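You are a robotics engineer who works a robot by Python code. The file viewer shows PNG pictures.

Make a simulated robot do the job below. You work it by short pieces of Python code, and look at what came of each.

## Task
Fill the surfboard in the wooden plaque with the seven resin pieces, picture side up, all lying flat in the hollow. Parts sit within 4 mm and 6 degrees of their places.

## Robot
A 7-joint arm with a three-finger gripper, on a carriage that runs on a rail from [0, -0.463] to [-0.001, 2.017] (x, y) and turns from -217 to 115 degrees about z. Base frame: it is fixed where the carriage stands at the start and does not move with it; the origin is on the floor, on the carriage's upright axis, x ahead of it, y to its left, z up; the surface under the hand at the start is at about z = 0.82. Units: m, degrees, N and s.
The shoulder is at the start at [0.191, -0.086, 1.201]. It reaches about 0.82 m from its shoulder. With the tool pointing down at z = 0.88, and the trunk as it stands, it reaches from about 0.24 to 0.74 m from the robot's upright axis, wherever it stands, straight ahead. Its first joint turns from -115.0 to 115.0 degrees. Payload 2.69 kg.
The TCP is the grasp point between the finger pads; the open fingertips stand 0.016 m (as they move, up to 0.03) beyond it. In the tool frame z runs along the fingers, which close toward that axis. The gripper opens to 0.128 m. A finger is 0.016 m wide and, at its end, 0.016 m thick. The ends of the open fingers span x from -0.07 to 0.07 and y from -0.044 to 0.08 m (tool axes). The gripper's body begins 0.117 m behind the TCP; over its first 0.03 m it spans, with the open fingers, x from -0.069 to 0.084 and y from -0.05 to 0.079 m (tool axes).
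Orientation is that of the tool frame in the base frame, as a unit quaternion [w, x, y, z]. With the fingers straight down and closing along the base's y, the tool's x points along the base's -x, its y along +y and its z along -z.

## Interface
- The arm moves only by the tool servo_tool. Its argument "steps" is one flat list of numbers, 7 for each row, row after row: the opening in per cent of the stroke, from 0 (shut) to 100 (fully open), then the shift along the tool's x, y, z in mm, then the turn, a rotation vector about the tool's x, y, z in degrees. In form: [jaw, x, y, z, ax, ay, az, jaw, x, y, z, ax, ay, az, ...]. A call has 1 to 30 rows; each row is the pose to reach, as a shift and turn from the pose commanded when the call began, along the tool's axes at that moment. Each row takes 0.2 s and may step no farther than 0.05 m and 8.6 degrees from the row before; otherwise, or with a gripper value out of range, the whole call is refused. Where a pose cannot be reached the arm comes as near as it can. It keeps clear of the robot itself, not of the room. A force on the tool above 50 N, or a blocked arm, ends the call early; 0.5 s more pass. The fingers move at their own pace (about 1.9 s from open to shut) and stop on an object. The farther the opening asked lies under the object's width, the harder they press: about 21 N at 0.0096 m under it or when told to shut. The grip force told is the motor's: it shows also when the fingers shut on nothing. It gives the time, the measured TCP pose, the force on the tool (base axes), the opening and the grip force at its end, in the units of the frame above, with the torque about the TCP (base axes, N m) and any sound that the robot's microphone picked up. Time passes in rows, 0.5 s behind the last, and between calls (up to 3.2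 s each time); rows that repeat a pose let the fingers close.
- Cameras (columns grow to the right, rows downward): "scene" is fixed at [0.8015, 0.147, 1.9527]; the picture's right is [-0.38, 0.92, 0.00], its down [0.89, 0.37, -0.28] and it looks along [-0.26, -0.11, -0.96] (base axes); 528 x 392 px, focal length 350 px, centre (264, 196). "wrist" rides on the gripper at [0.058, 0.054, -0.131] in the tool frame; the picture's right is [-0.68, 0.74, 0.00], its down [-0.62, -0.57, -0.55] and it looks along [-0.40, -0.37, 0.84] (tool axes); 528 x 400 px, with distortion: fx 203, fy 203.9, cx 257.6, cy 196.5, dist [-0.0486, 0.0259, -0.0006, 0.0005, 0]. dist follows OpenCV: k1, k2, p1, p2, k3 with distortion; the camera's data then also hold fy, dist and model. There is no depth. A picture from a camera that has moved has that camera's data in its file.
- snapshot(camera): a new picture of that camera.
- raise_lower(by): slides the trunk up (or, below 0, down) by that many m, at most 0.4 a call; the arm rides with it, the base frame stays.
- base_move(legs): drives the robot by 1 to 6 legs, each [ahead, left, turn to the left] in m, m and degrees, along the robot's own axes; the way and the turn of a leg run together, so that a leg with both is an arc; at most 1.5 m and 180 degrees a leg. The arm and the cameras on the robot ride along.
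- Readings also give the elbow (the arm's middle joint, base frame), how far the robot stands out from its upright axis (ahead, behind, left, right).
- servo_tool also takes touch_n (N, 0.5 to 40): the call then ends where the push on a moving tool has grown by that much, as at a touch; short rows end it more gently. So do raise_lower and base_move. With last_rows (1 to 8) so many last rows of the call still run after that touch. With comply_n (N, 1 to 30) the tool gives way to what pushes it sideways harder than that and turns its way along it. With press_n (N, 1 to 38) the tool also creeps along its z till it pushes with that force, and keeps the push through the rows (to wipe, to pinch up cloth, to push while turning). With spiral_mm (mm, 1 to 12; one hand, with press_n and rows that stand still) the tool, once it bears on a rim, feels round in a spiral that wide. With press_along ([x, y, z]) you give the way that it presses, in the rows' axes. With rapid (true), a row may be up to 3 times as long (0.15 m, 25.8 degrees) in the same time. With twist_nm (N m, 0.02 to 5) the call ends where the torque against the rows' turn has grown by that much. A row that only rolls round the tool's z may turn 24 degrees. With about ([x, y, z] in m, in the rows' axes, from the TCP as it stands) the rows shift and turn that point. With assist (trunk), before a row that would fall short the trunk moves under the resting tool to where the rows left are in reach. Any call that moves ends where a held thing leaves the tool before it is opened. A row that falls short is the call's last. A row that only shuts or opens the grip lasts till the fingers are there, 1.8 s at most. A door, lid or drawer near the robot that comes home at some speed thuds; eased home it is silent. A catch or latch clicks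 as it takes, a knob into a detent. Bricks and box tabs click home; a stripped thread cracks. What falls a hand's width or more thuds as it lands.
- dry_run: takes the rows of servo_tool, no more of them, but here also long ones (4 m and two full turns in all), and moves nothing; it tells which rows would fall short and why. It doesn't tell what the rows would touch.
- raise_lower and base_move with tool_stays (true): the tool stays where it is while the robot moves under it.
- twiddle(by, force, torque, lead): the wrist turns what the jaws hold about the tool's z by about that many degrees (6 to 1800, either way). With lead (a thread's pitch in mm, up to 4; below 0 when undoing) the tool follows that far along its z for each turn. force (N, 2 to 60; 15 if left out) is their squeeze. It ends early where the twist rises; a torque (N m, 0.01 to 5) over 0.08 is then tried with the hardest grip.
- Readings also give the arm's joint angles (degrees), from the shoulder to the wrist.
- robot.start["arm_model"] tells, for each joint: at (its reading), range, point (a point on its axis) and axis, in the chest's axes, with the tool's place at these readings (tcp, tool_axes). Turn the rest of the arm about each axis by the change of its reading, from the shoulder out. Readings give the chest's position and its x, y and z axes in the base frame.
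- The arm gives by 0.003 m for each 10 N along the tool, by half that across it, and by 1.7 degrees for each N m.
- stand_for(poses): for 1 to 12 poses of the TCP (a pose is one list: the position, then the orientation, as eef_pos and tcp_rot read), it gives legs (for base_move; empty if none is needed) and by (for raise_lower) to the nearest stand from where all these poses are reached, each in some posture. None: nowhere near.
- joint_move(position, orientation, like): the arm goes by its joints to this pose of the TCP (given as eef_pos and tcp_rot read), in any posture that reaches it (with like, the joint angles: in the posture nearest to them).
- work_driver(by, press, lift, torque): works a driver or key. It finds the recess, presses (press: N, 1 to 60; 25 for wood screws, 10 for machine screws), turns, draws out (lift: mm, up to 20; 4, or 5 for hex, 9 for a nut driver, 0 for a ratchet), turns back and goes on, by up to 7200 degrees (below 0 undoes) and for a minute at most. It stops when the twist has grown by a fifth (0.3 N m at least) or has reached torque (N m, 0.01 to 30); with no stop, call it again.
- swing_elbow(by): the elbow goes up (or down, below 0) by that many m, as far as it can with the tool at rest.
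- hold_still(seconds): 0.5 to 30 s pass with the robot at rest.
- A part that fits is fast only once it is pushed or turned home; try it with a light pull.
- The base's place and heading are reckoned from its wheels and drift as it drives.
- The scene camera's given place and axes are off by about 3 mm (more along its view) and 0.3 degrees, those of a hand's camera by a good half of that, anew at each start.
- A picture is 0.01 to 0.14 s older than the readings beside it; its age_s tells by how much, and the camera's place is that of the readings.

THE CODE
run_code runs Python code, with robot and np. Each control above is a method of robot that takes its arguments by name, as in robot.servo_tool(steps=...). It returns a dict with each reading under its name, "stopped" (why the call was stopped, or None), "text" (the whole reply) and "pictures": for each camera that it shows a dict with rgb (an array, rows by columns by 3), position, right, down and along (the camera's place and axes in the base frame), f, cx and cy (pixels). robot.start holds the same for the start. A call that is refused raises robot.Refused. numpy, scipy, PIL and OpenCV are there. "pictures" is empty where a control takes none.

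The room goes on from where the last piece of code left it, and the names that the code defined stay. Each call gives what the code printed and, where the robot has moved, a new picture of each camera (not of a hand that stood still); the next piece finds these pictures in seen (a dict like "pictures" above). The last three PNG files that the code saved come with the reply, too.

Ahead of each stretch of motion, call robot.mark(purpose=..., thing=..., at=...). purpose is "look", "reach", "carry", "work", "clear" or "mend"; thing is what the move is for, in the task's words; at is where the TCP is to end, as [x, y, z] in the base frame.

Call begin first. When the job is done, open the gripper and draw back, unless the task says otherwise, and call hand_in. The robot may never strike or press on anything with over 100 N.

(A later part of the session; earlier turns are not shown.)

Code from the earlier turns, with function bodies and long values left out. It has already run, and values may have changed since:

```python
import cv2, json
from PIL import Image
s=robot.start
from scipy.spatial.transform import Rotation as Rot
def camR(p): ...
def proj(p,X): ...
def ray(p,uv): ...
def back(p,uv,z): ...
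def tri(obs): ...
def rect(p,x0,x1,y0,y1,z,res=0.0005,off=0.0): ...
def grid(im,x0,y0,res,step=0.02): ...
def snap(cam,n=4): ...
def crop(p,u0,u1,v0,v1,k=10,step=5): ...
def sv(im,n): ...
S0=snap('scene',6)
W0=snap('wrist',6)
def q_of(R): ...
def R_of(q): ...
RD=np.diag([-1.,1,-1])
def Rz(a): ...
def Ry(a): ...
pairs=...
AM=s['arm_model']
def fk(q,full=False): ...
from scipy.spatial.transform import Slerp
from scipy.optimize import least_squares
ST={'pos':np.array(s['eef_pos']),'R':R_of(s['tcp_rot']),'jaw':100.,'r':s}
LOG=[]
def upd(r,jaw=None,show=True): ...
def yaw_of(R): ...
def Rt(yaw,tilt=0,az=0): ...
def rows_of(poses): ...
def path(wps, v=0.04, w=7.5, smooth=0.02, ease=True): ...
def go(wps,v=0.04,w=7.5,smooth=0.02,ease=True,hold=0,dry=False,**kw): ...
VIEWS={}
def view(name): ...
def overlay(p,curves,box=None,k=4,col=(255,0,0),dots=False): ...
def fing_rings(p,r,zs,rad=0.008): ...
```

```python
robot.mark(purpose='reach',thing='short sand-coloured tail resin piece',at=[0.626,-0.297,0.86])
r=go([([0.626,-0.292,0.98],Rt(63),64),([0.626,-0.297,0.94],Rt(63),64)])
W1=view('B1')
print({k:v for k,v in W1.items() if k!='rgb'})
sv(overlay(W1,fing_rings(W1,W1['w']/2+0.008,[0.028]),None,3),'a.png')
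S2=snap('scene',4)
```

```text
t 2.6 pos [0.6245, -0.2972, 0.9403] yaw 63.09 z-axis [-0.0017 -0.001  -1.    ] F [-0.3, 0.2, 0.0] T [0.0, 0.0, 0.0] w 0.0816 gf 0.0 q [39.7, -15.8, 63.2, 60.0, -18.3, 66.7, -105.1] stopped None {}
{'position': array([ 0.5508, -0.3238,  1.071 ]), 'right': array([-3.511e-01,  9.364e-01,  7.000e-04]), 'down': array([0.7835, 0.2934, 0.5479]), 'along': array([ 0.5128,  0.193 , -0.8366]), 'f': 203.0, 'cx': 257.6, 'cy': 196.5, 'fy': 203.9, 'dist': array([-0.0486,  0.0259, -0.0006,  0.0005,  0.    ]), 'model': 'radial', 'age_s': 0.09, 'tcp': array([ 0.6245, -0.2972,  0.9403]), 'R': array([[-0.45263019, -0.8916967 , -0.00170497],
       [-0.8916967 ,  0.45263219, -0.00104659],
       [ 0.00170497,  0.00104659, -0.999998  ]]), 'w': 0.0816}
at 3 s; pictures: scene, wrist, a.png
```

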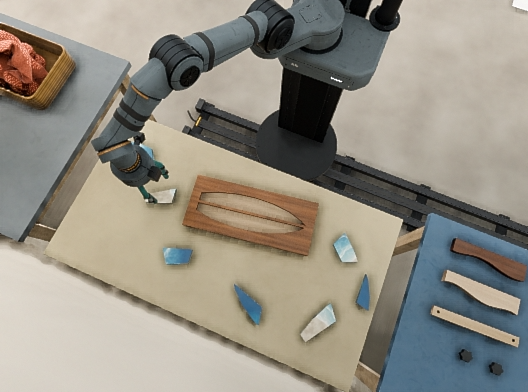

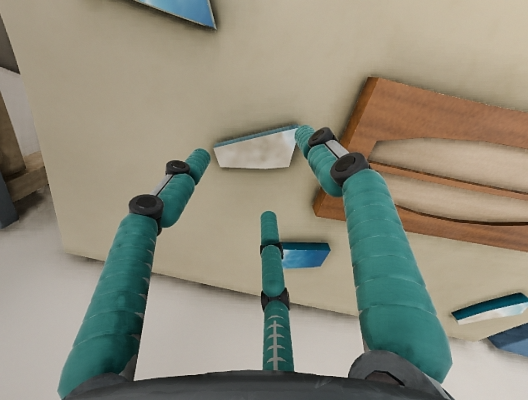

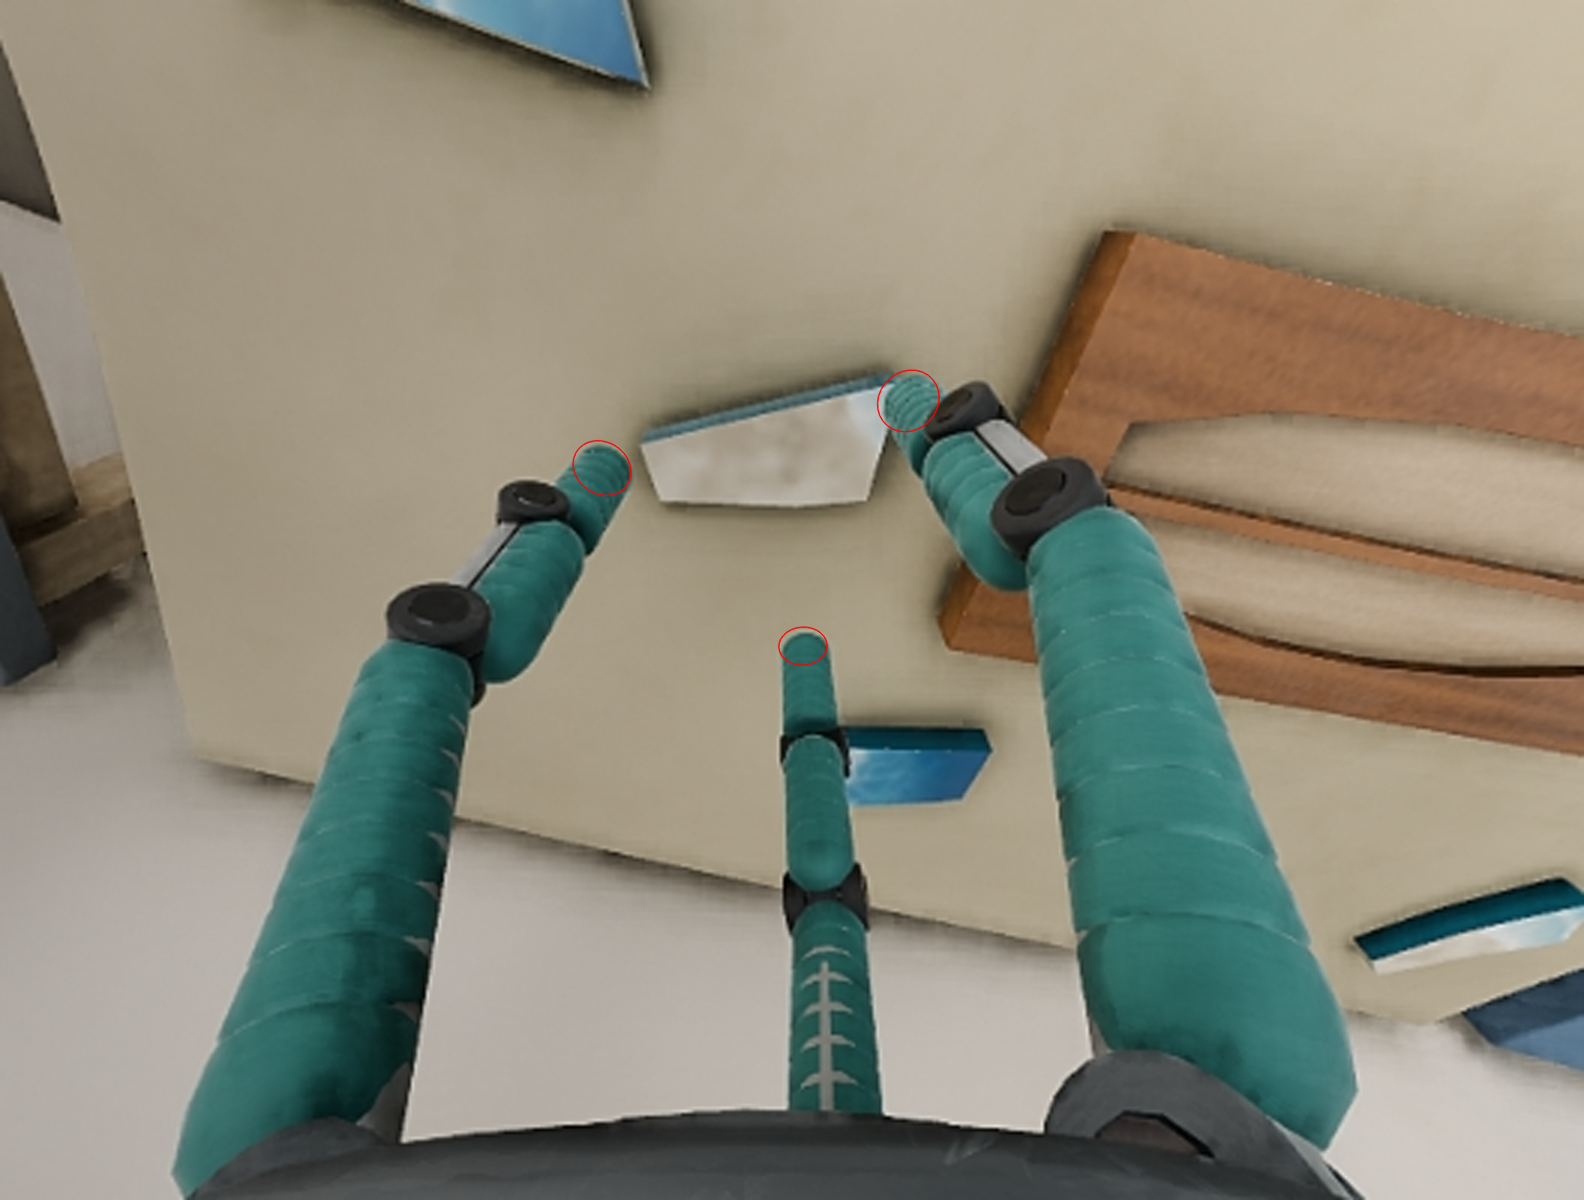

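```python
sv(crop(W1,180,320,110,225,10),'a.png')
sv(crop(W1,305,450,65,225,8),'b.png')
sv(crop(W1,400,528,130,260,9),'c.png')
```

```text
at 3 s; pictures: a.png, b.png, c.png
```

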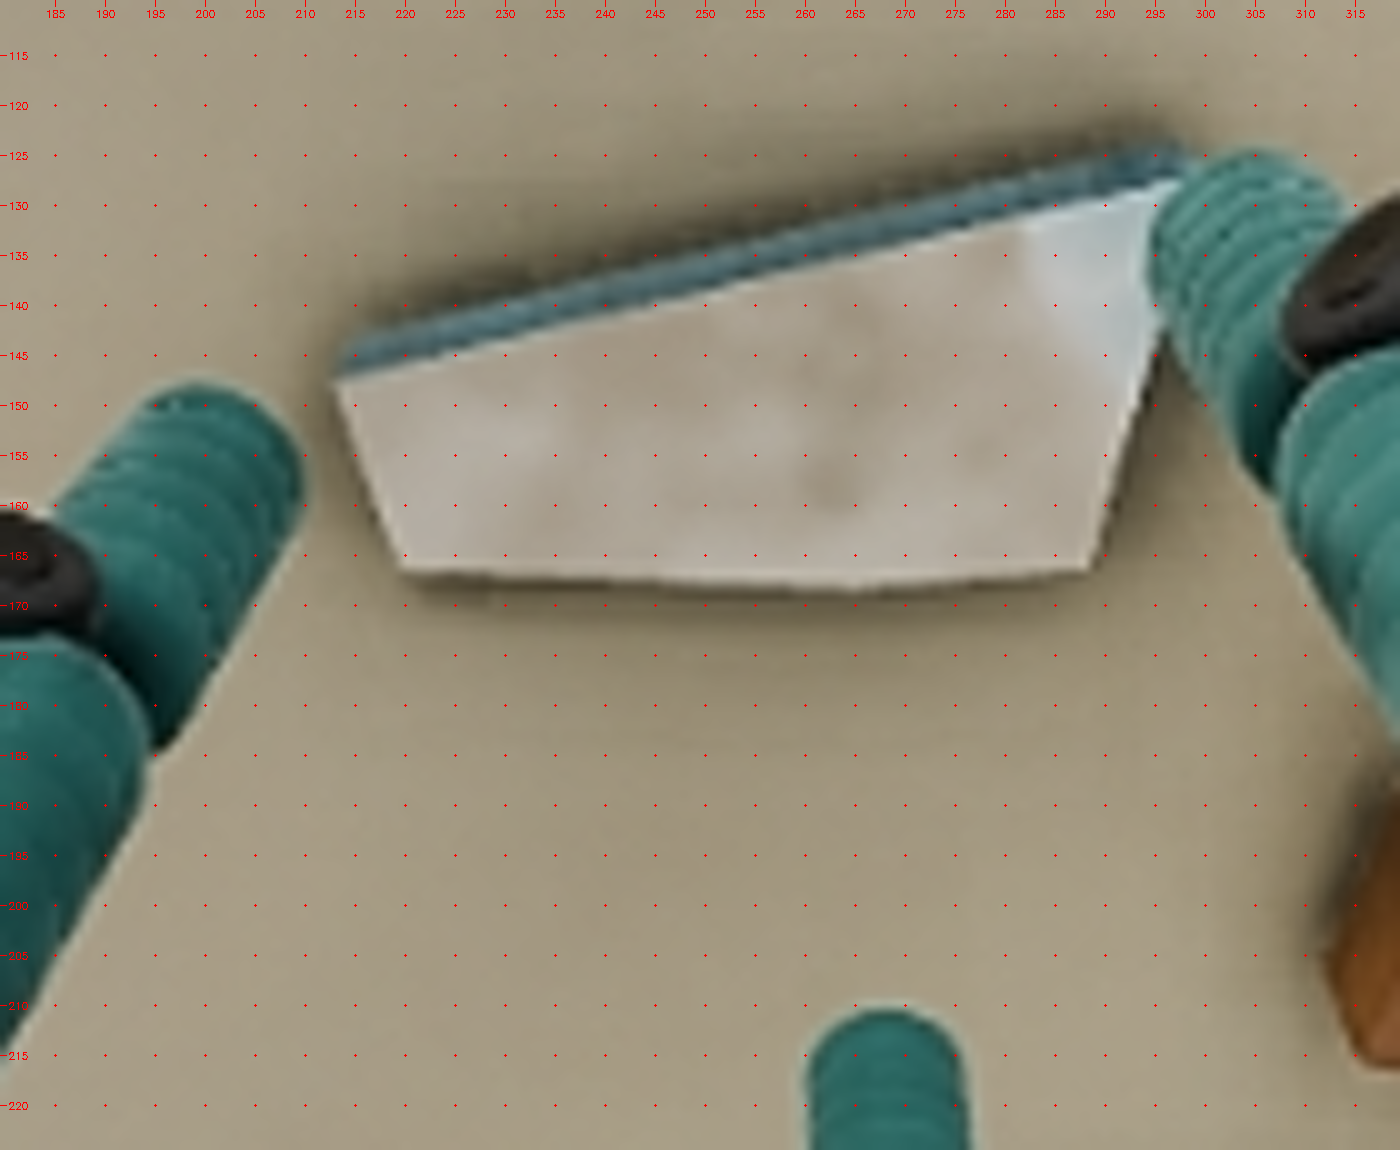

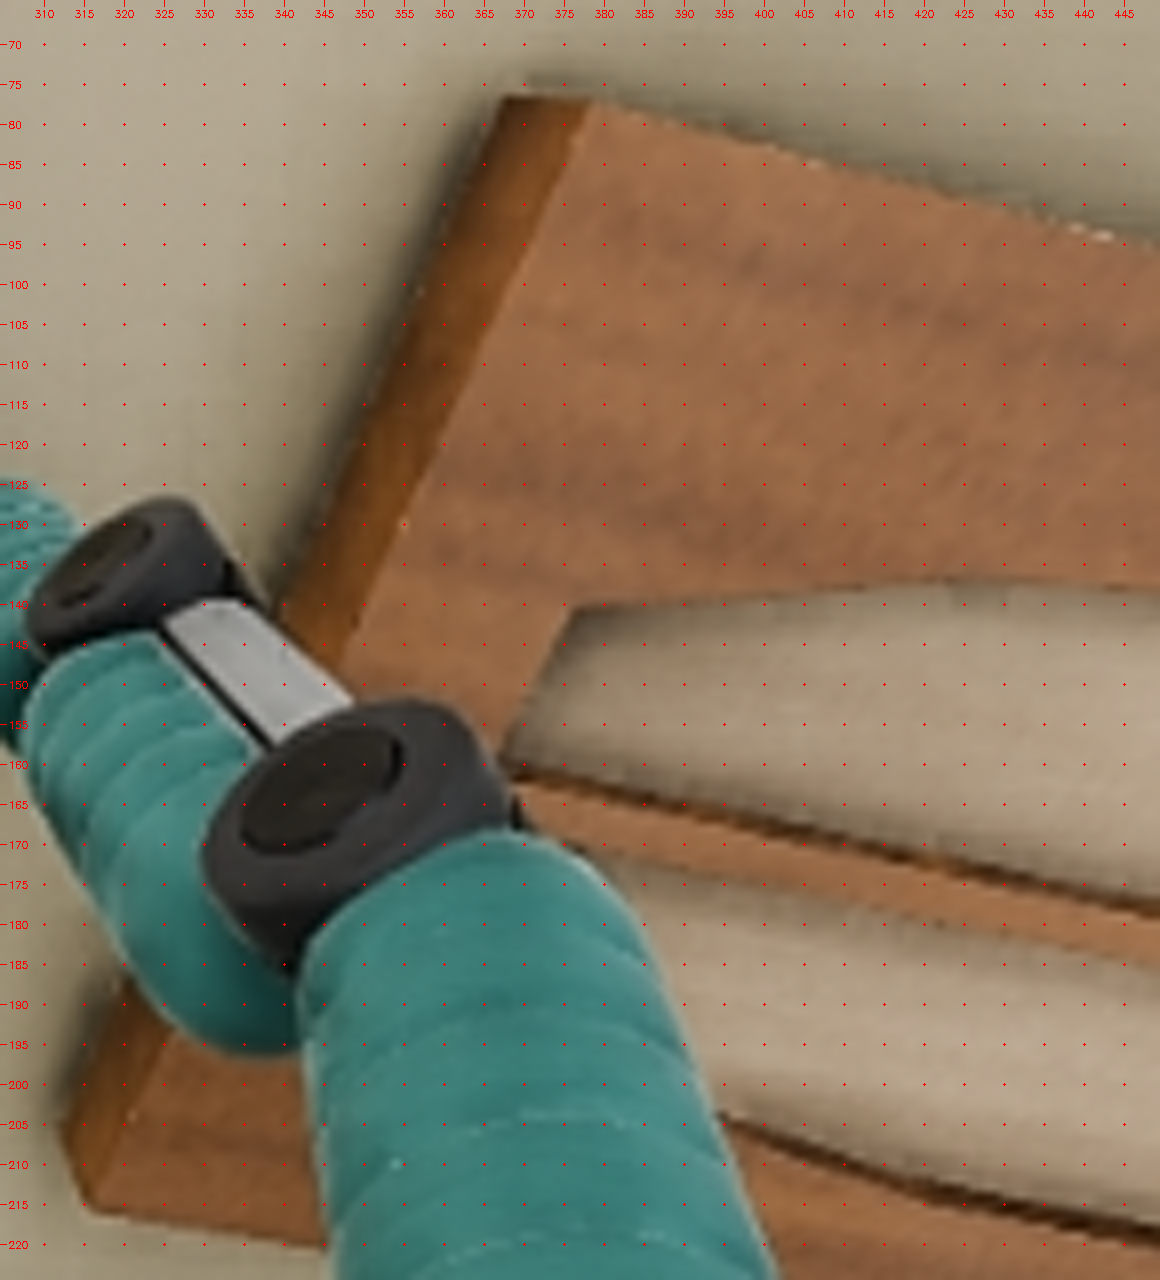

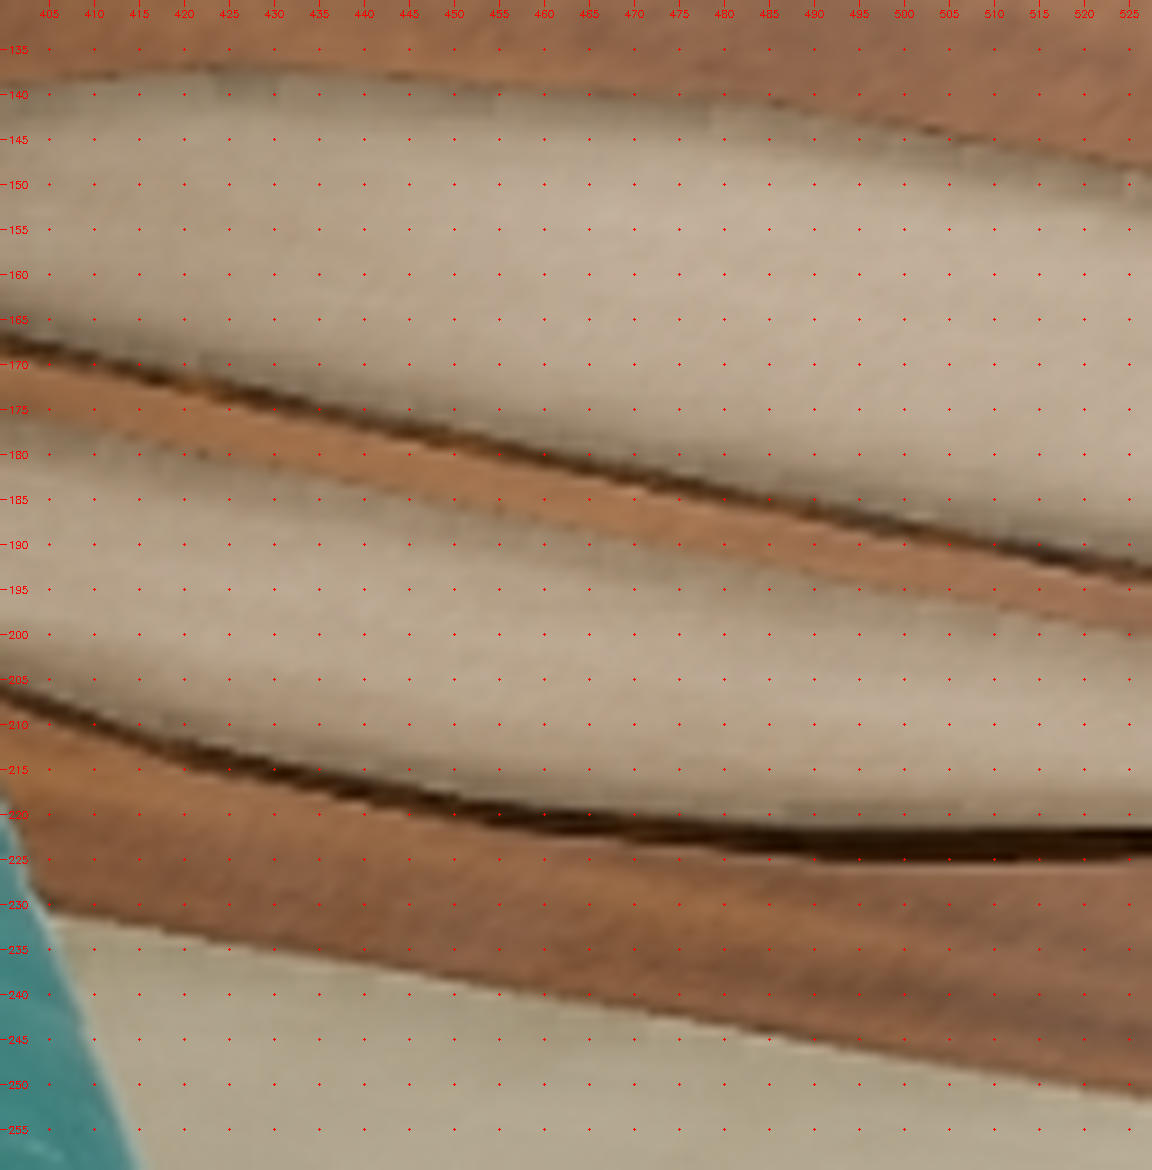

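```python
p1={'pl1':(378.6,76.8),'pl2':(315.7,215.9),'B2':(288.5,166.6),'B3':(219.5,166.7),'B4':(212.5,147.7),'h1':(376,140),'B1':(300.5,126.8)}
for k,b in p1.items():
    X,e=tri([(W0,np.array(pairs[k][1])),(W1,np.array(b))]);X2,e2=tri([(W0,np.array(pairs[k][1])+.5),(W1,np.array(b)+.5)]);print(k,X.round(4),e,X2.round(4),e2)
X=back(W1,(378.6,76.8),0.844)[0];print([(t,proj(W1,X-[0,0,t]).round(1)) for t in (0.018,0.02,0.022,0.024)],(367.2,76.2))
X=back(W1,(315.7,215.9),0.844)[0];print([(t,proj(W1,X-[0,0,t]).round(1)) for t in (0.018,0.02,0.022,0.024)],(311.8,205.5))
X=back(W1,(255,137.6),0.84)[0];print([(t,proj(W1,X-[0,0,t]).round(1)) for t in (0.014,0.016,0.018,0.02)],(255,132.8))
X=back(W1,(515,225.2),0.844)[0];print([(t,proj(W1,X-[0,0,t]).round(1)) for t in (0.004,0.005,0.006,0.008)],(510,221.5))
sv(crop(W1,270,350,225,280,14),'a.png')
sv(crop(W1,440,528,280,340,14),'b.png')
sv(grid(rect(S2,0.42,0.9,-0.53,0.47,0.842,0.00065),0.42,-0.53,0.00065,0.05),'c.png')
```

```text
pl1 [ 0.5181 -0.2091  0.8436] [array([-0.22, -0.15]), array([-0.22,  0.52])] [ 0.5188 -0.2089  0.8448] [array([-0.42, -0.28]), array([-0.42,  1.01])]
pl2 [ 0.6915 -0.1827  0.8454] [array([-0.12, -0.22]), array([-0.17,  0.33])] [ 0.6919 -0.1823  0.8466] [array([-0.25, -0.46]), array([-0.36,  0.67])]
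B2 [ 0.6388 -0.2491  0.837 ] [array([-0.04, -0.05]), array([-0.05,  0.1 ])] [ 0.6393 -0.2486  0.8383] [array([-0.2 , -0.28]), array([-0.24,  0.53])]
B3 [ 0.6695 -0.3306  0.8372] [array([-0.07, -0.13]), array([-0.13,  0.25])] [ 0.6702 -0.3299  0.8382] [array([-0.21, -0.38]), array([-0.36,  0.72])]
B4 [ 0.6479 -0.3447  0.8375] [array([-0.  , -0.01]), array([-0.  ,  0.01])] [ 0.6486 -0.344   0.8386] [array([-0.16, -0.24]), array([-0.23,  0.52])]
h1 [ 0.5709 -0.1714  0.8442] [array([-0.28, -0.27]), array([-0.29,  0.6 ])] [ 0.5715 -0.1711  0.8453] [array([-0.46, -0.45]), array([-0.49,  0.99])]
B1 [ 0.5895 -0.2576  0.8379] [array([-0.13, -0.13]), array([-0.12,  0.33])] [ 0.5901 -0.2571  0.8392] [array([-0.33, -0.32]), array([-0.29,  0.81])]
[(0.018, array([370. ,  75.9])), (0.02, array([369.1,  75.8])), (0.022, array([368.2,  75.8])), (0.024, array([367.4,  75.7]))] (367.2, 76.2)
[(0.018, array([312.9, 208.4])), (0.02, array([312.6, 207.6])), (0.022, array([312.3, 206.8])), (0.024, array([312., 206.]))] (311.8, 205.5)
[(0.014, array([255.1, 134.1])), (0.016, array([255.1, 133.6])), (0.018, array([255.2, 133.1])), (0.02, array([255.2, 132.7]))] (255, 132.8)
[(0.004, array([511.8, 223.4])), (0.005, array([511. , 222.9])), (0.006, array([510.2, 222.5])), (0.008, array([508.7, 221.6]))] (510, 221.5)
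at 3 s; pictures: a.png, b.png, c.png
```

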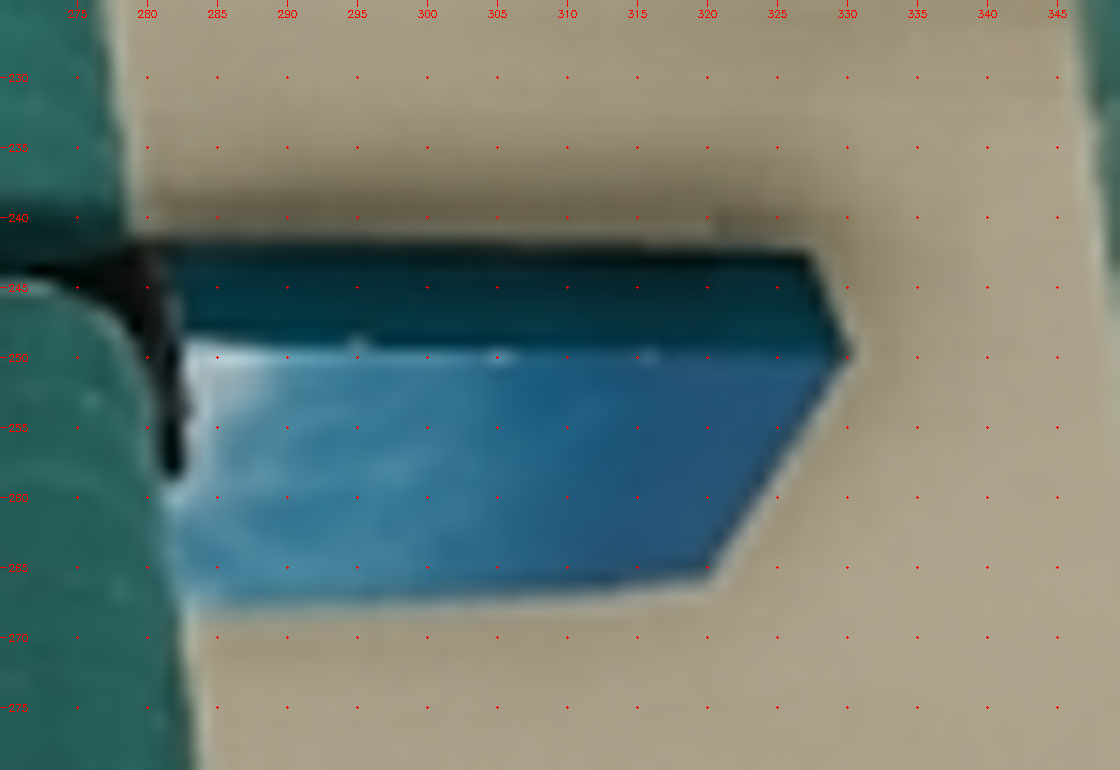

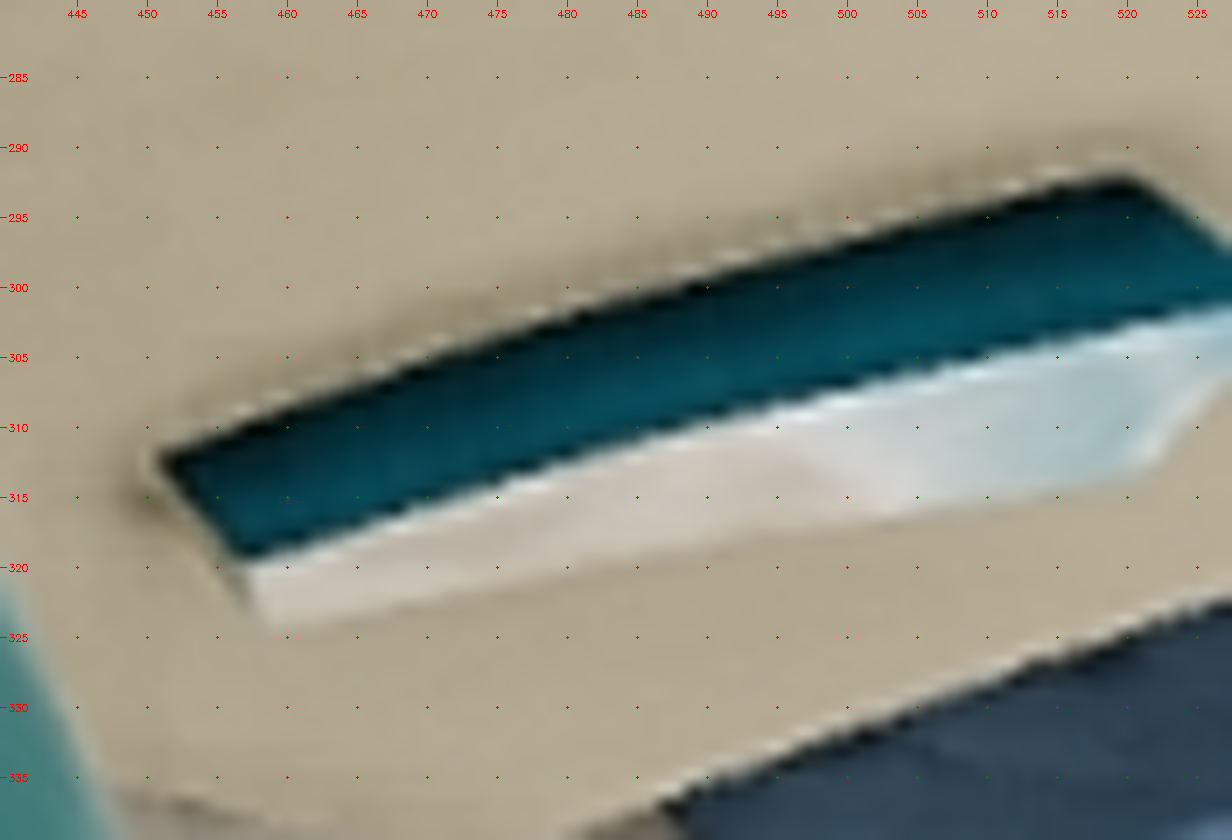

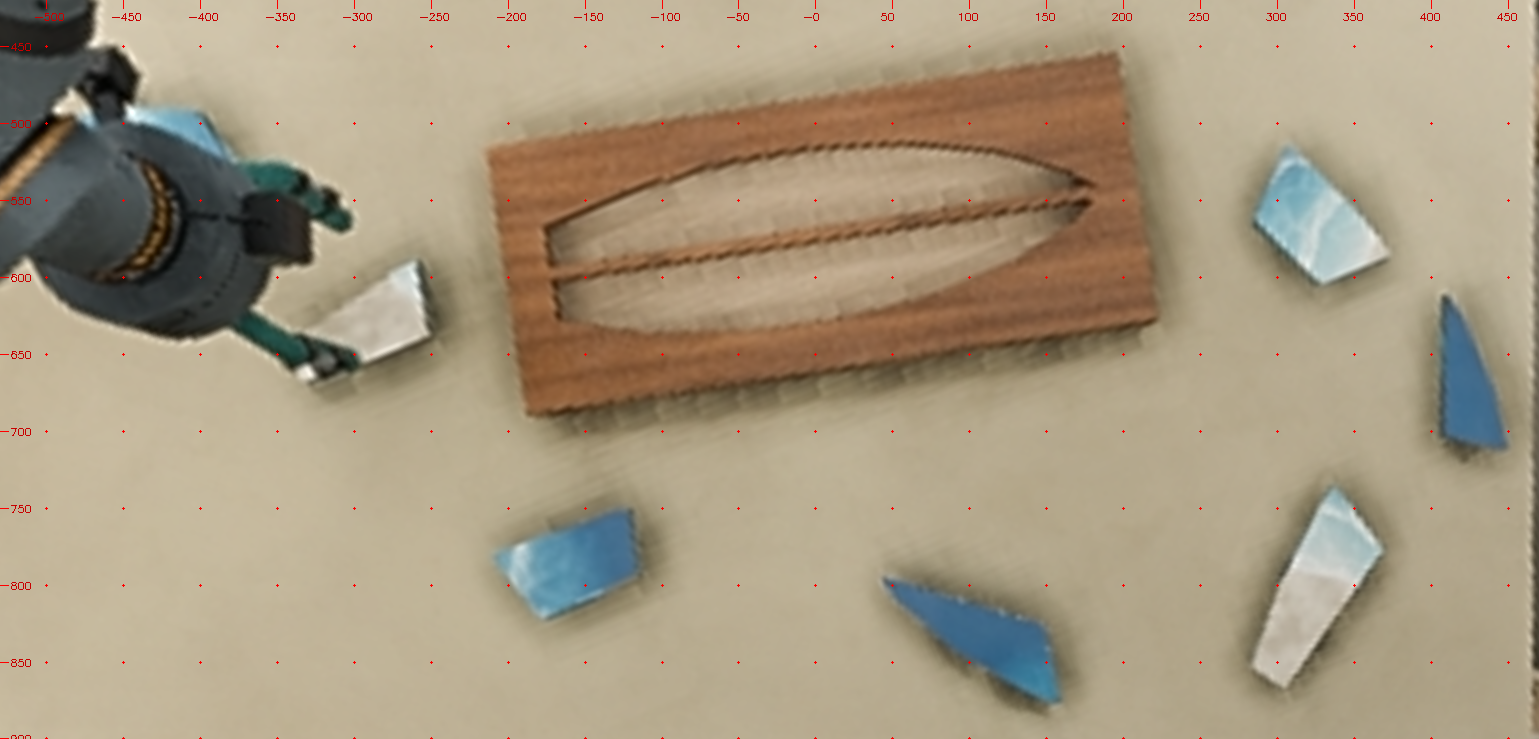

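```python
def sdist(poly,pt):
    return -cv2.pointPolygonTest((np.asarray(poly)[:,:2]*1000).astype(np.float32),(float(pt[0]*1000),float(pt[1]*1000)),True)/1000
def pdist(poly,pt):
    P=np.asarray(poly)[:,:2];Q=np.roll(P,-1,0);d=Q-P;t=np.clip(((pt-P)*d).sum(1)/(d*d).sum(1),0,1);D=np.linalg.norm(P+t[:,None]*d-pt,axis=1)
    return D.min()*(1 if sdist(poly,pt)>=0 else -1)
def u2(a): return np.array([np.cos(np.radians(a)),np.sin(np.radians(a))])
def fingers(c,yaw,r): return [np.array(c[:2])+r*u2(90+yaw+120*k) for k in range(3)]
def centroid(poly):
    P=np.asarray(poly)[:,:2];Q=np.roll(P,-1,0);cr=P[:,0]*Q[:,1]-P[:,1]*Q[:,0];return ((P+Q)*cr[:,None]).sum(0)/(3*cr.sum())
def grasp(poly,yaw0,axis,ds=0,c0=None,r0=0.04):
    g=centroid(poly);c0=g if c0 is None else c0
    f=lambda x:[(pdist(poly,q)-0.008)*1000 for q in fingers(x[:2]/1000,x[2],x[3]/1000)]+[((x[:2]/1000-g)@u2(axis)-ds)*1000]
    o=least_squares(f,[c0[0]*1000,c0[1]*1000,yaw0,r0*1000]);x=o.x
    return x[:2]/1000,x[2],x[3]/1000,o.cost
PB=back(W1,[(212.5,147.7),(300.5,126.8),(288.5,166.6),(265,168.6),(219.5,166.7)],0.8378)
c,yw,rr,cost=grasp(PB,63,123.8,-0.002);print(PB.round(4),c,yw,rr,cost,'opening',2*(rr-0.008))
r=go([([c[0],c[1],0.885],Rt(yw),60)],v=0.03)
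r=go([([c[0],c[1],0.860],Rt(yw),58)],v=0.01,touch_n=4)
W2=view('B2');sv(overlay(W2,[PB]+fing_rings(W2,W2['w']/2+0.008,[0.029]),(170,350,110,250),7),'a.png')
```

```text
[[ 0.6478 -0.3447  0.8378]
 [ 0.5892 -0.2576  0.8378]
 [ 0.6383 -0.2494  0.8378]
 [ 0.6513 -0.276   0.8378]
 [ 0.6688 -0.3305  0.8378]] [ 0.62870602 -0.29712885] 63.94260514858521 0.03742026153627169 7.871993434520725e-20 opening 0.05884052307254338
t 3.5 pos [0.6297, -0.298, 0.8866] yaw 63.60 z-axis [-0.0034 -0.0021 -1.    ] F [0.3, -0.1, -0.5] T [0.02, 0.03, 0.02] w 0.0788 gf 0.1 q [38.6, -14.6, 71.3, 56.1, -16.8, 61.7, -104.1] stopped None {}
t 5.1 pos [0.6304, -0.2958, 0.8564] yaw 64.01 z-axis [ 0.  0. -1.] F [-0.2, -0.1, -0.2] T [0.05, -0.04, 0.0] w 0.0755 gf 0.1 q [38.1, -14.1, 75.4, 54.2, -15.7, 58.9, -103.8] stopped None {}
at 5 s; pictures: scene, wrist, a.png
```

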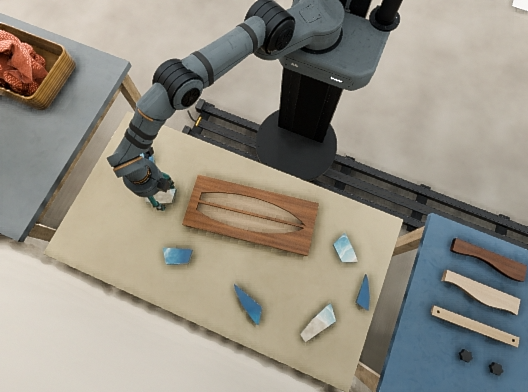

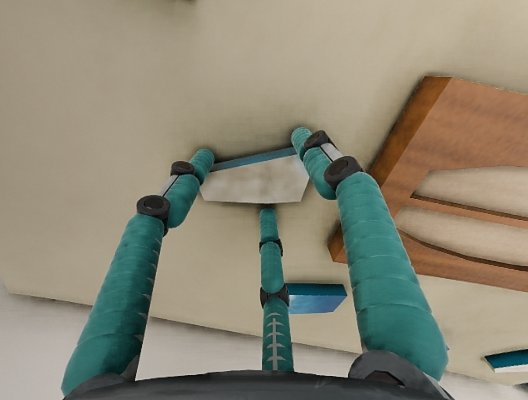

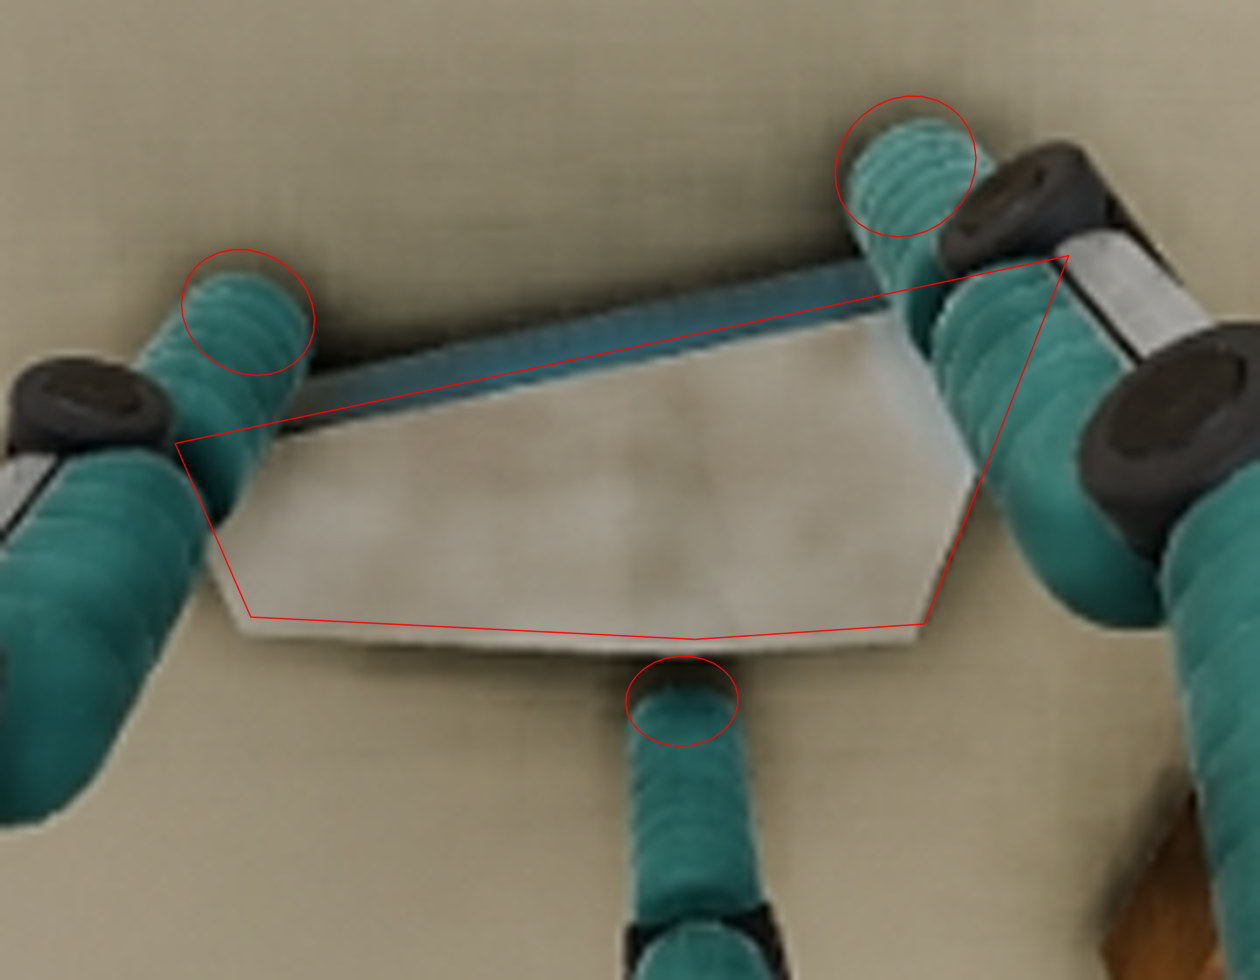

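```python
for r in [s]+LOG:
    p,R=fk(r['joint angles']);print(r['eef_pos'],r['tcp_rot'],(p+r['chest position']).round(4),round(yaw_of(R),2),R[:,2].round(4),r['chest position'],r['robot x, y, heading'],r['elbow'],r['trunk travel left (down, up)'])
print(LOG[-1]['text'])
for k,p in VIEWS.items():
    print(k,(p['R'].T@(p['position']-p['tcp'])).round(4),(camR(p)@p['R']).round(4).tolist())
print(LOG[-1]['pictures'].keys())
for i in range(3):
    p=robot.snapshot(camera='wrist');print(p.keys(),p['pictures']['wrist']['position'])
```

```text
[0.5684, -0.1654, 1.0999] [0.0, 0.0, 1.0, 0.0] [ 0.5683 -0.1653  1.1004] -0.02 [-1.e-03  3.e-04 -1.e+00] [0.0003, -0.0004, 1.2212] [0.0038, -0.0017, 0.1] [0.3507, -0.1193, 1.4582] [-0.838, 0.152]
[0.6245, -0.2972, 0.9403] [-0.001, -0.523, 0.852, 0.0] [ 0.6254 -0.2982  0.9411] 63.02 [-1.3e-03 -7.0e-04 -1.0e+00] [0.0002, -0.0006, 1.2212] [0.0038, -0.0017, 0.1] [0.4337, -0.2136, 1.3181] [-0.838, 0.152]
[0.6297, -0.298, 0.8866] [-0.002, -0.527, 0.85, 0.0] [ 0.6293 -0.2979  0.8863] 63.56 [-0.0029 -0.0013 -1.    ] [-0.0, -0.0004, 1.2212] [0.0038, -0.0017, 0.1] [0.4437, -0.2112, 1.2802] [-0.838, 0.152]
[0.6304, -0.2958, 0.8564] [0.0, -0.53, 0.848, 0.0] [ 0.6307 -0.2958  0.8581] 63.98 [ 5.e-04  8.e-04 -1.e+00] [0.0005, -0.0004, 1.2212] [0.0038, -0.0017, 0.1] [0.4431, -0.217, 1.2596] [-0.838, 0.152]
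time: 5.1
eef_pos: [0.6304, -0.2958, 0.8564]
tcp_rot: [0.0, -0.53, 0.848, 0.0]
force: [-0.2, -0.1, -0.2]
wrist_torque: [0.05, -0.04, 0.0]
gripper_width: 0.0755
grip_force: 0.1
joint angles: [38.1, -14.1, 75.4, 54.2, -15.7, 58.9, -103.8]
elbow: [0.4431, -0.217, 1.2596]
joints allow a turn about the tool's z of: [290.0, -70.0]
trunk travel left (down, up): [-0.838, 0.152]
robot x, y, heading: [0.0038, -0.0017, 0.1]
stands out: [0.697, 0.219, 2.227, 0.673]
chest position: [0.0005, -0.0004, 1.2212]
chest axes: [[1.0, 0.0, -0.0002], [0.0, 1.0, 0.0], [0.0002, 0.0, 1.0]]
0 [ 0.0581  0.0546 -0.131 ] [[-0.6772, 0.7358, -0.0022], [-0.6142, -0.5669, -0.549], [-0.4052, -0.3704, 0.8358]]
B1 [ 0.0573  0.0538 -0.1305] [[-0.676, 0.7369, -0.0011], [-0.6153, -0.5652, -0.5495], [-0.4056, -0.3708, 0.8355]]
B2 [ 0.0567  0.0533 -0.1328] [[-0.6782, 0.7349, -0.0001], [-0.6136, -0.5662, -0.5504], [-0.4045, -0.3732, 0.8349]]
dict_keys([])
dict_keys(['stopped', 'text', 'taken', 'pictures']) [ 0.5576 -0.3234  0.9892]
dict_keys(['stopped', 'text', 'taken', 'pictures']) [ 0.5576 -0.3234  0.9892]
dict_keys(['stopped', 'text', 'taken', 'pictures']) [ 0.5576 -0.3234  0.9892]
at 5 s; pictures: none, as the robot has not moved
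```

```python
ims=[grid(rect(p,0.50,0.71,-0.37,0.08,0.844,0.0003),0.50,-0.37,0.0003,0.02) for p in (W0,W1,W2)]
for im,n in zip(ims,'abc'): sv(im,n+'.png')
```

```text
at 5 s; pictures: a.png, b.png, c.png
```

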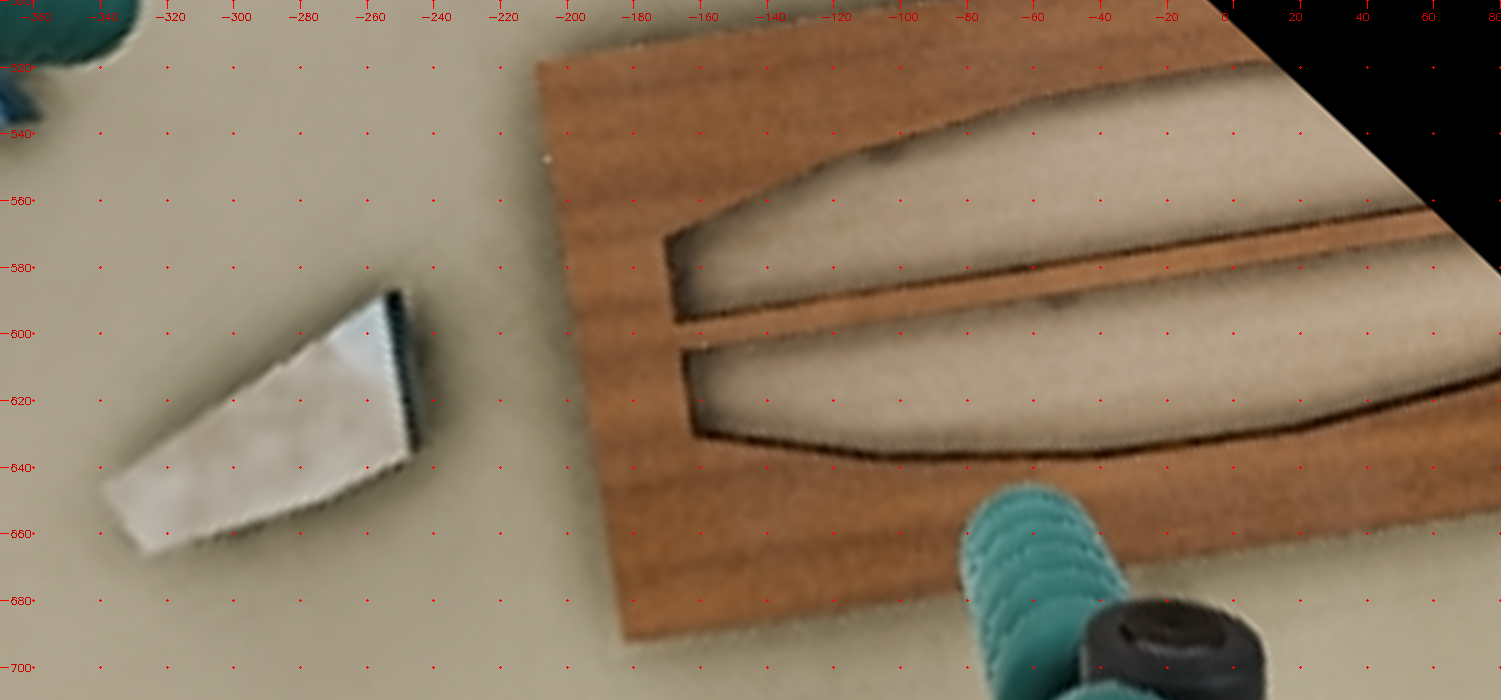

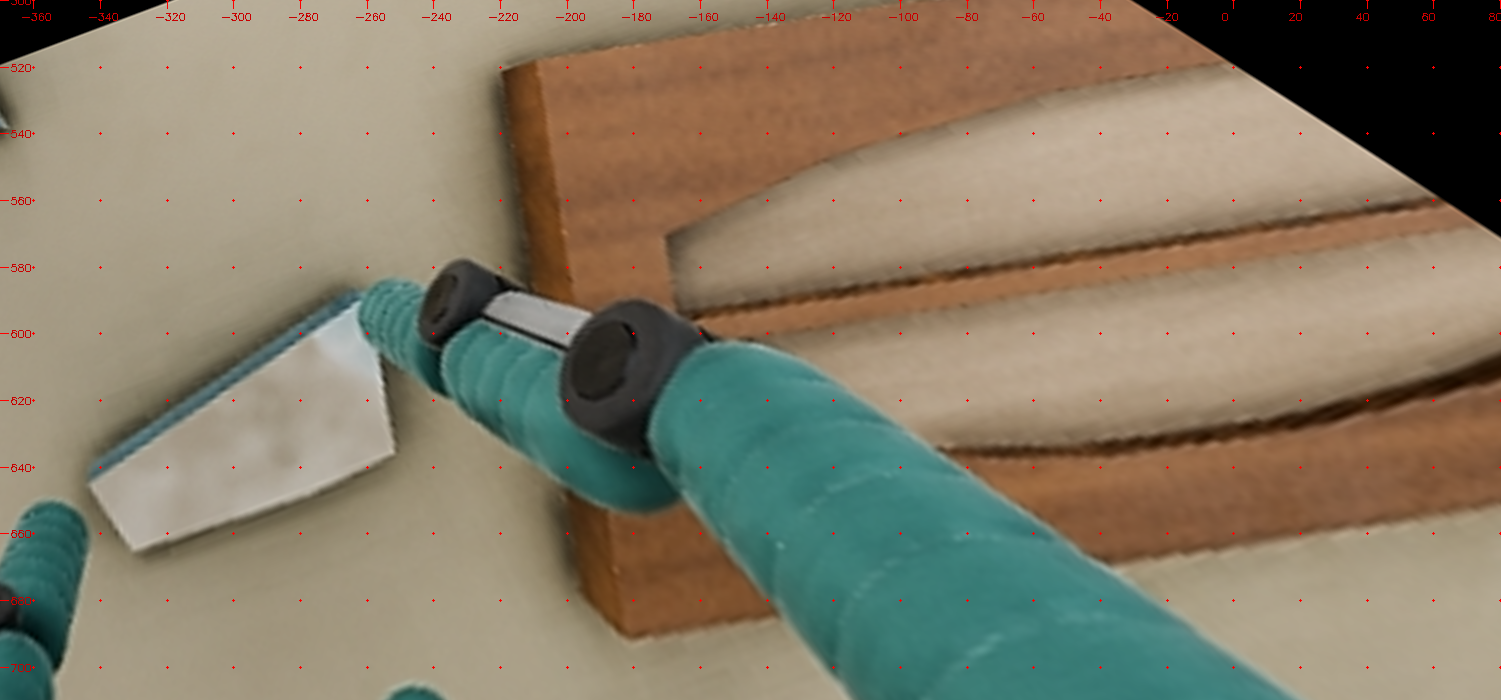

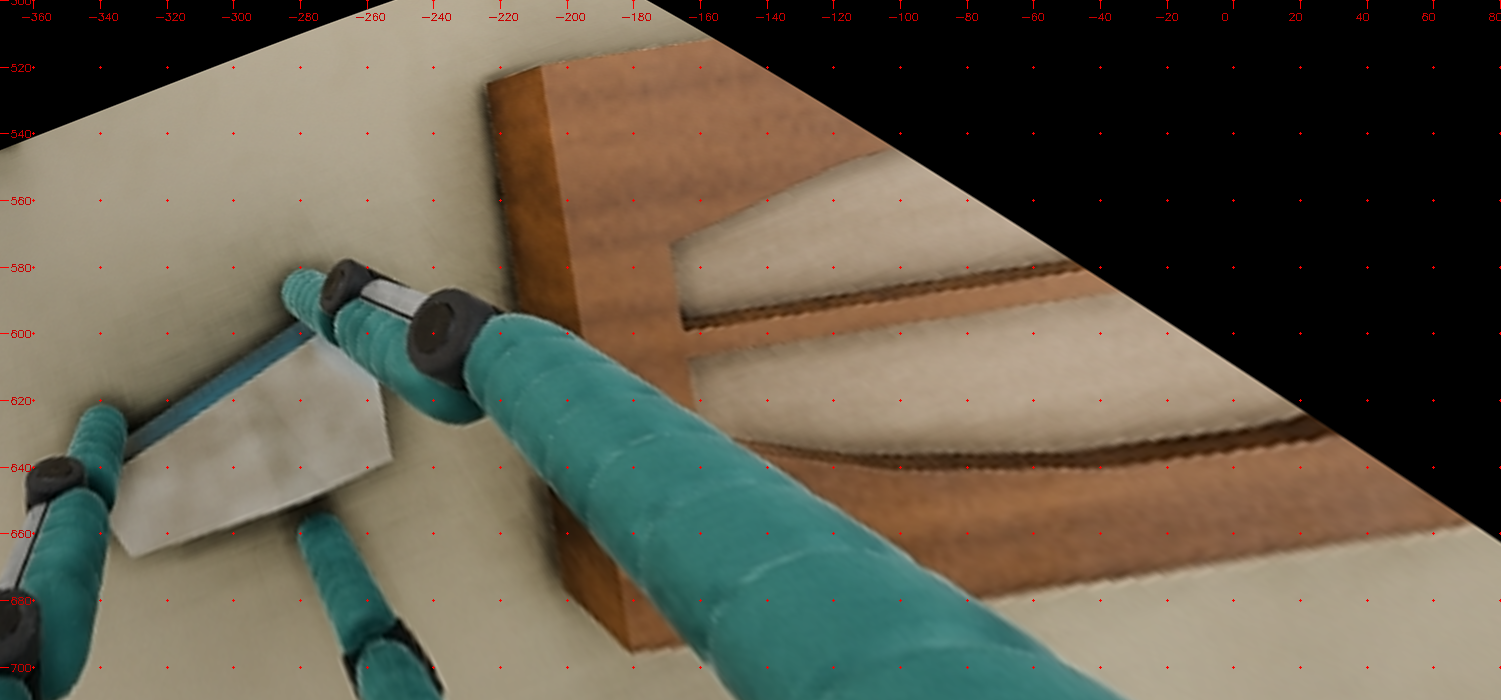

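```python
from scipy.ndimage import map_coordinates, gaussian_filter1d
# commanded chain
tg=[(np.array([0.626,-0.297,0.94]),Rt(63)),(np.array([c[0],c[1],0.885]),Rt(yw)),(np.array([c[0],c[1],0.860]),Rt(yw))]
cp,cR=np.array([0.5683,-0.1652,1.1003]),RD.copy();chain=[(cp,cR)]
for rd,(tp,tR) in zip([s]+LOG,tg):
    Rr=R_of(rd['tcp_rot']);cp=cp+cR@Rr.T@(tp-rd['eef_pos']);cR=cR@Rr.T@tR;chain.append((cp,cR));print(cp.round(4),yaw_of(cR),cR[:,2].round(4))
for k,i in (('0',0),('B1',1),('B2',3)): VIEWS[k]['tcp'],VIEWS[k]['R']=chain[i]
ST['pos'],ST['R']=chain[3]
HE_p=np.array([0.058,0.0543,-0.1306]);HE_R=camR(W0)@RD   # rows: cam axes in tool frame
def meas(r):
    p,R=fk(r['joint angles']);CA=np.array(r['chest axes']).T
    return 0.5*(CA@p+r['chest position']+np.array(r['eef_pos'])),Rot.from_matrix([CA@R,R_of(r['tcp_rot'])]).mean().as_matrix()
def upd(r,cmd=None):
    mp,mR=meas(r);ST['r']=r;LOG.append(r)
    if cmd is not None and not r['stopped']: ST['pos'],ST['R'],ST['jaw']=np.array(cmd[0]),cmd[1],cmd[2]
    else:
        ST['pos'],ST['R']=mp,mR
        if cmd is not None: ST['jaw']=cmd[2]
    extra=[l for l in r['text'].split('\n') if l.split(':')[0] not in ('time','eef_pos','tcp_rot','force','wrist_torque','gripper_width','grip_force','joint angles','elbow','trunk travel left (down, up)','robot x, y, heading','stands out','chest position','chest axes',"joints allow a turn about the tool's z of")]
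    print('t',r['time'],'cmd',ST['pos'].round(4),'yaw %.2f'%yaw_of(ST['R']),'read-cmd',((mp-ST['pos'])*1000).round(1),np.degrees(Rot.from_matrix(mR@ST['R'].T).as_rotvec()).round(2),'F',r['force'],'T',r['wrist_torque'],'w',r['gripper_width'],'gf',r['grip_force'],'q',r['joint angles'],'chest',r['chest position'],'stopped',r['stopped'],extra)
def run(ps,dry=False,**kw):
    assert len(ps)<=30,len(ps)
    rows=rows_of(ps);d=robot.dry_run(steps=rows)['text']
    if dry: print(len(ps),'rows; dry:',d);return None
    if 'every row is in reach' not in d: raise RuntimeError(d)
    r=robot.servo_tool(steps=rows,**kw);upd(r,ps[-1]);return r
def go(wps,v=0.04,w=7.5,smooth=0.02,ease=True,hold=0,dry=False,**kw):
    ps=path(wps,v,w,smooth,ease);ps+=[ps[-1]]*hold
    return run(ps,dry,**kw)
def occl(p):
    if 'mask' in p: return p['mask']
    hsv=cv2.cvtColor(p['rgb'],cv2.COLOR_RGB2HSV).astype(int)
    m=((hsv[...,0]>70)&(hsv[...,0]<93)&(hsv[...,1]>60)).astype(np.uint8)
    m=cv2.morphologyEx(m,cv2.MORPH_OPEN,np.ones((5,5),np.uint8))
    if 'w' in p:
        n,lab,st,_=cv2.connectedComponentsWithStats(m)
        pc=dict(p);pc.update(position=HE_p,right=HE_R[0],down=HE_R[1],along=HE_R[2])
        r=p['w']/2+0.008;g=np.zeros_like(m)
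        for a in (90,210,330):
            J=fjoints(r)
            for (r0,z0,a0),(r1,z1,a1) in zip(J[:-1],J[1:]):
                pts=np.vstack([np.r_[rr_*u2(a),zz]+aa*SPH for rr_,zz,aa in ((r0,z0,a0),(r1,z1,a1))])
                cv2.fillConvexPoly(g,cv2.convexHull(np.clip(np.round(proj(pc,pts)),-2000,2000).astype(np.int32)),1)
        m=(m&cv2.dilate(g,np.ones((25,25),np.uint8)))|g;m[345:,340:440]=1;m[368:]=1
    m=cv2.dilate(m,np.ones((3,3),np.uint8));p['mask']=m;return m
SPH=Rot.random(150,random_state=0).apply([0,0,1])
def solve_joint(uvs):
    pc=dict(W0);pc.update(position=HE_p,right=HE_R[0],down=HE_R[1],along=HE_R[2])
    o=least_squares(lambda x:np.concatenate([proj(pc,np.r_[x[0]*u2(a),x[1]])-uv for a,uv in zip((330,90,210),uvs)]),[0.05,0]);return o.x.round(4),round(o.cost,1)
print(solve_joint([(131,168),(366,116),(276.5,279)]),solve_joint([(74,211),(427,141),(282,333)]))
print(solve_joint([(177.5,170),(321,139),(271,251)]),solve_joint([(146,208),(350,170),(274.5,299)]))
print(solve_joint([(182.5,170),(316,141),(270.5,248)]),solve_joint([(153.5,208),(342,172),(274,296)]))
```

```text
[ 0.6259 -0.2968  0.9404] 63.0 [ 0.  0. -1.]
[ 0.6302 -0.2967  0.8851] 63.85525830337231 [ 0.0017  0.001  -1.    ]
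[ 0.6293 -0.2957  0.8585] 64.20004020381106 [ 0.0051  0.0032 -1.    ]
(array([ 0.0826, -0.0166]), np.float64(11.5)) (array([ 0.084, -0.061]), np.float64(15.5))
(array([ 0.0578, -0.0049]), np.float64(14.6)) (array([ 0.0587, -0.0492]), np.float64(16.0))
(array([ 0.0549, -0.0035]), np.float64(19.1)) (array([ 0.0557, -0.0479]), np.float64(24.6))
at 5 s; pictures: none, as the robot has not moved
```

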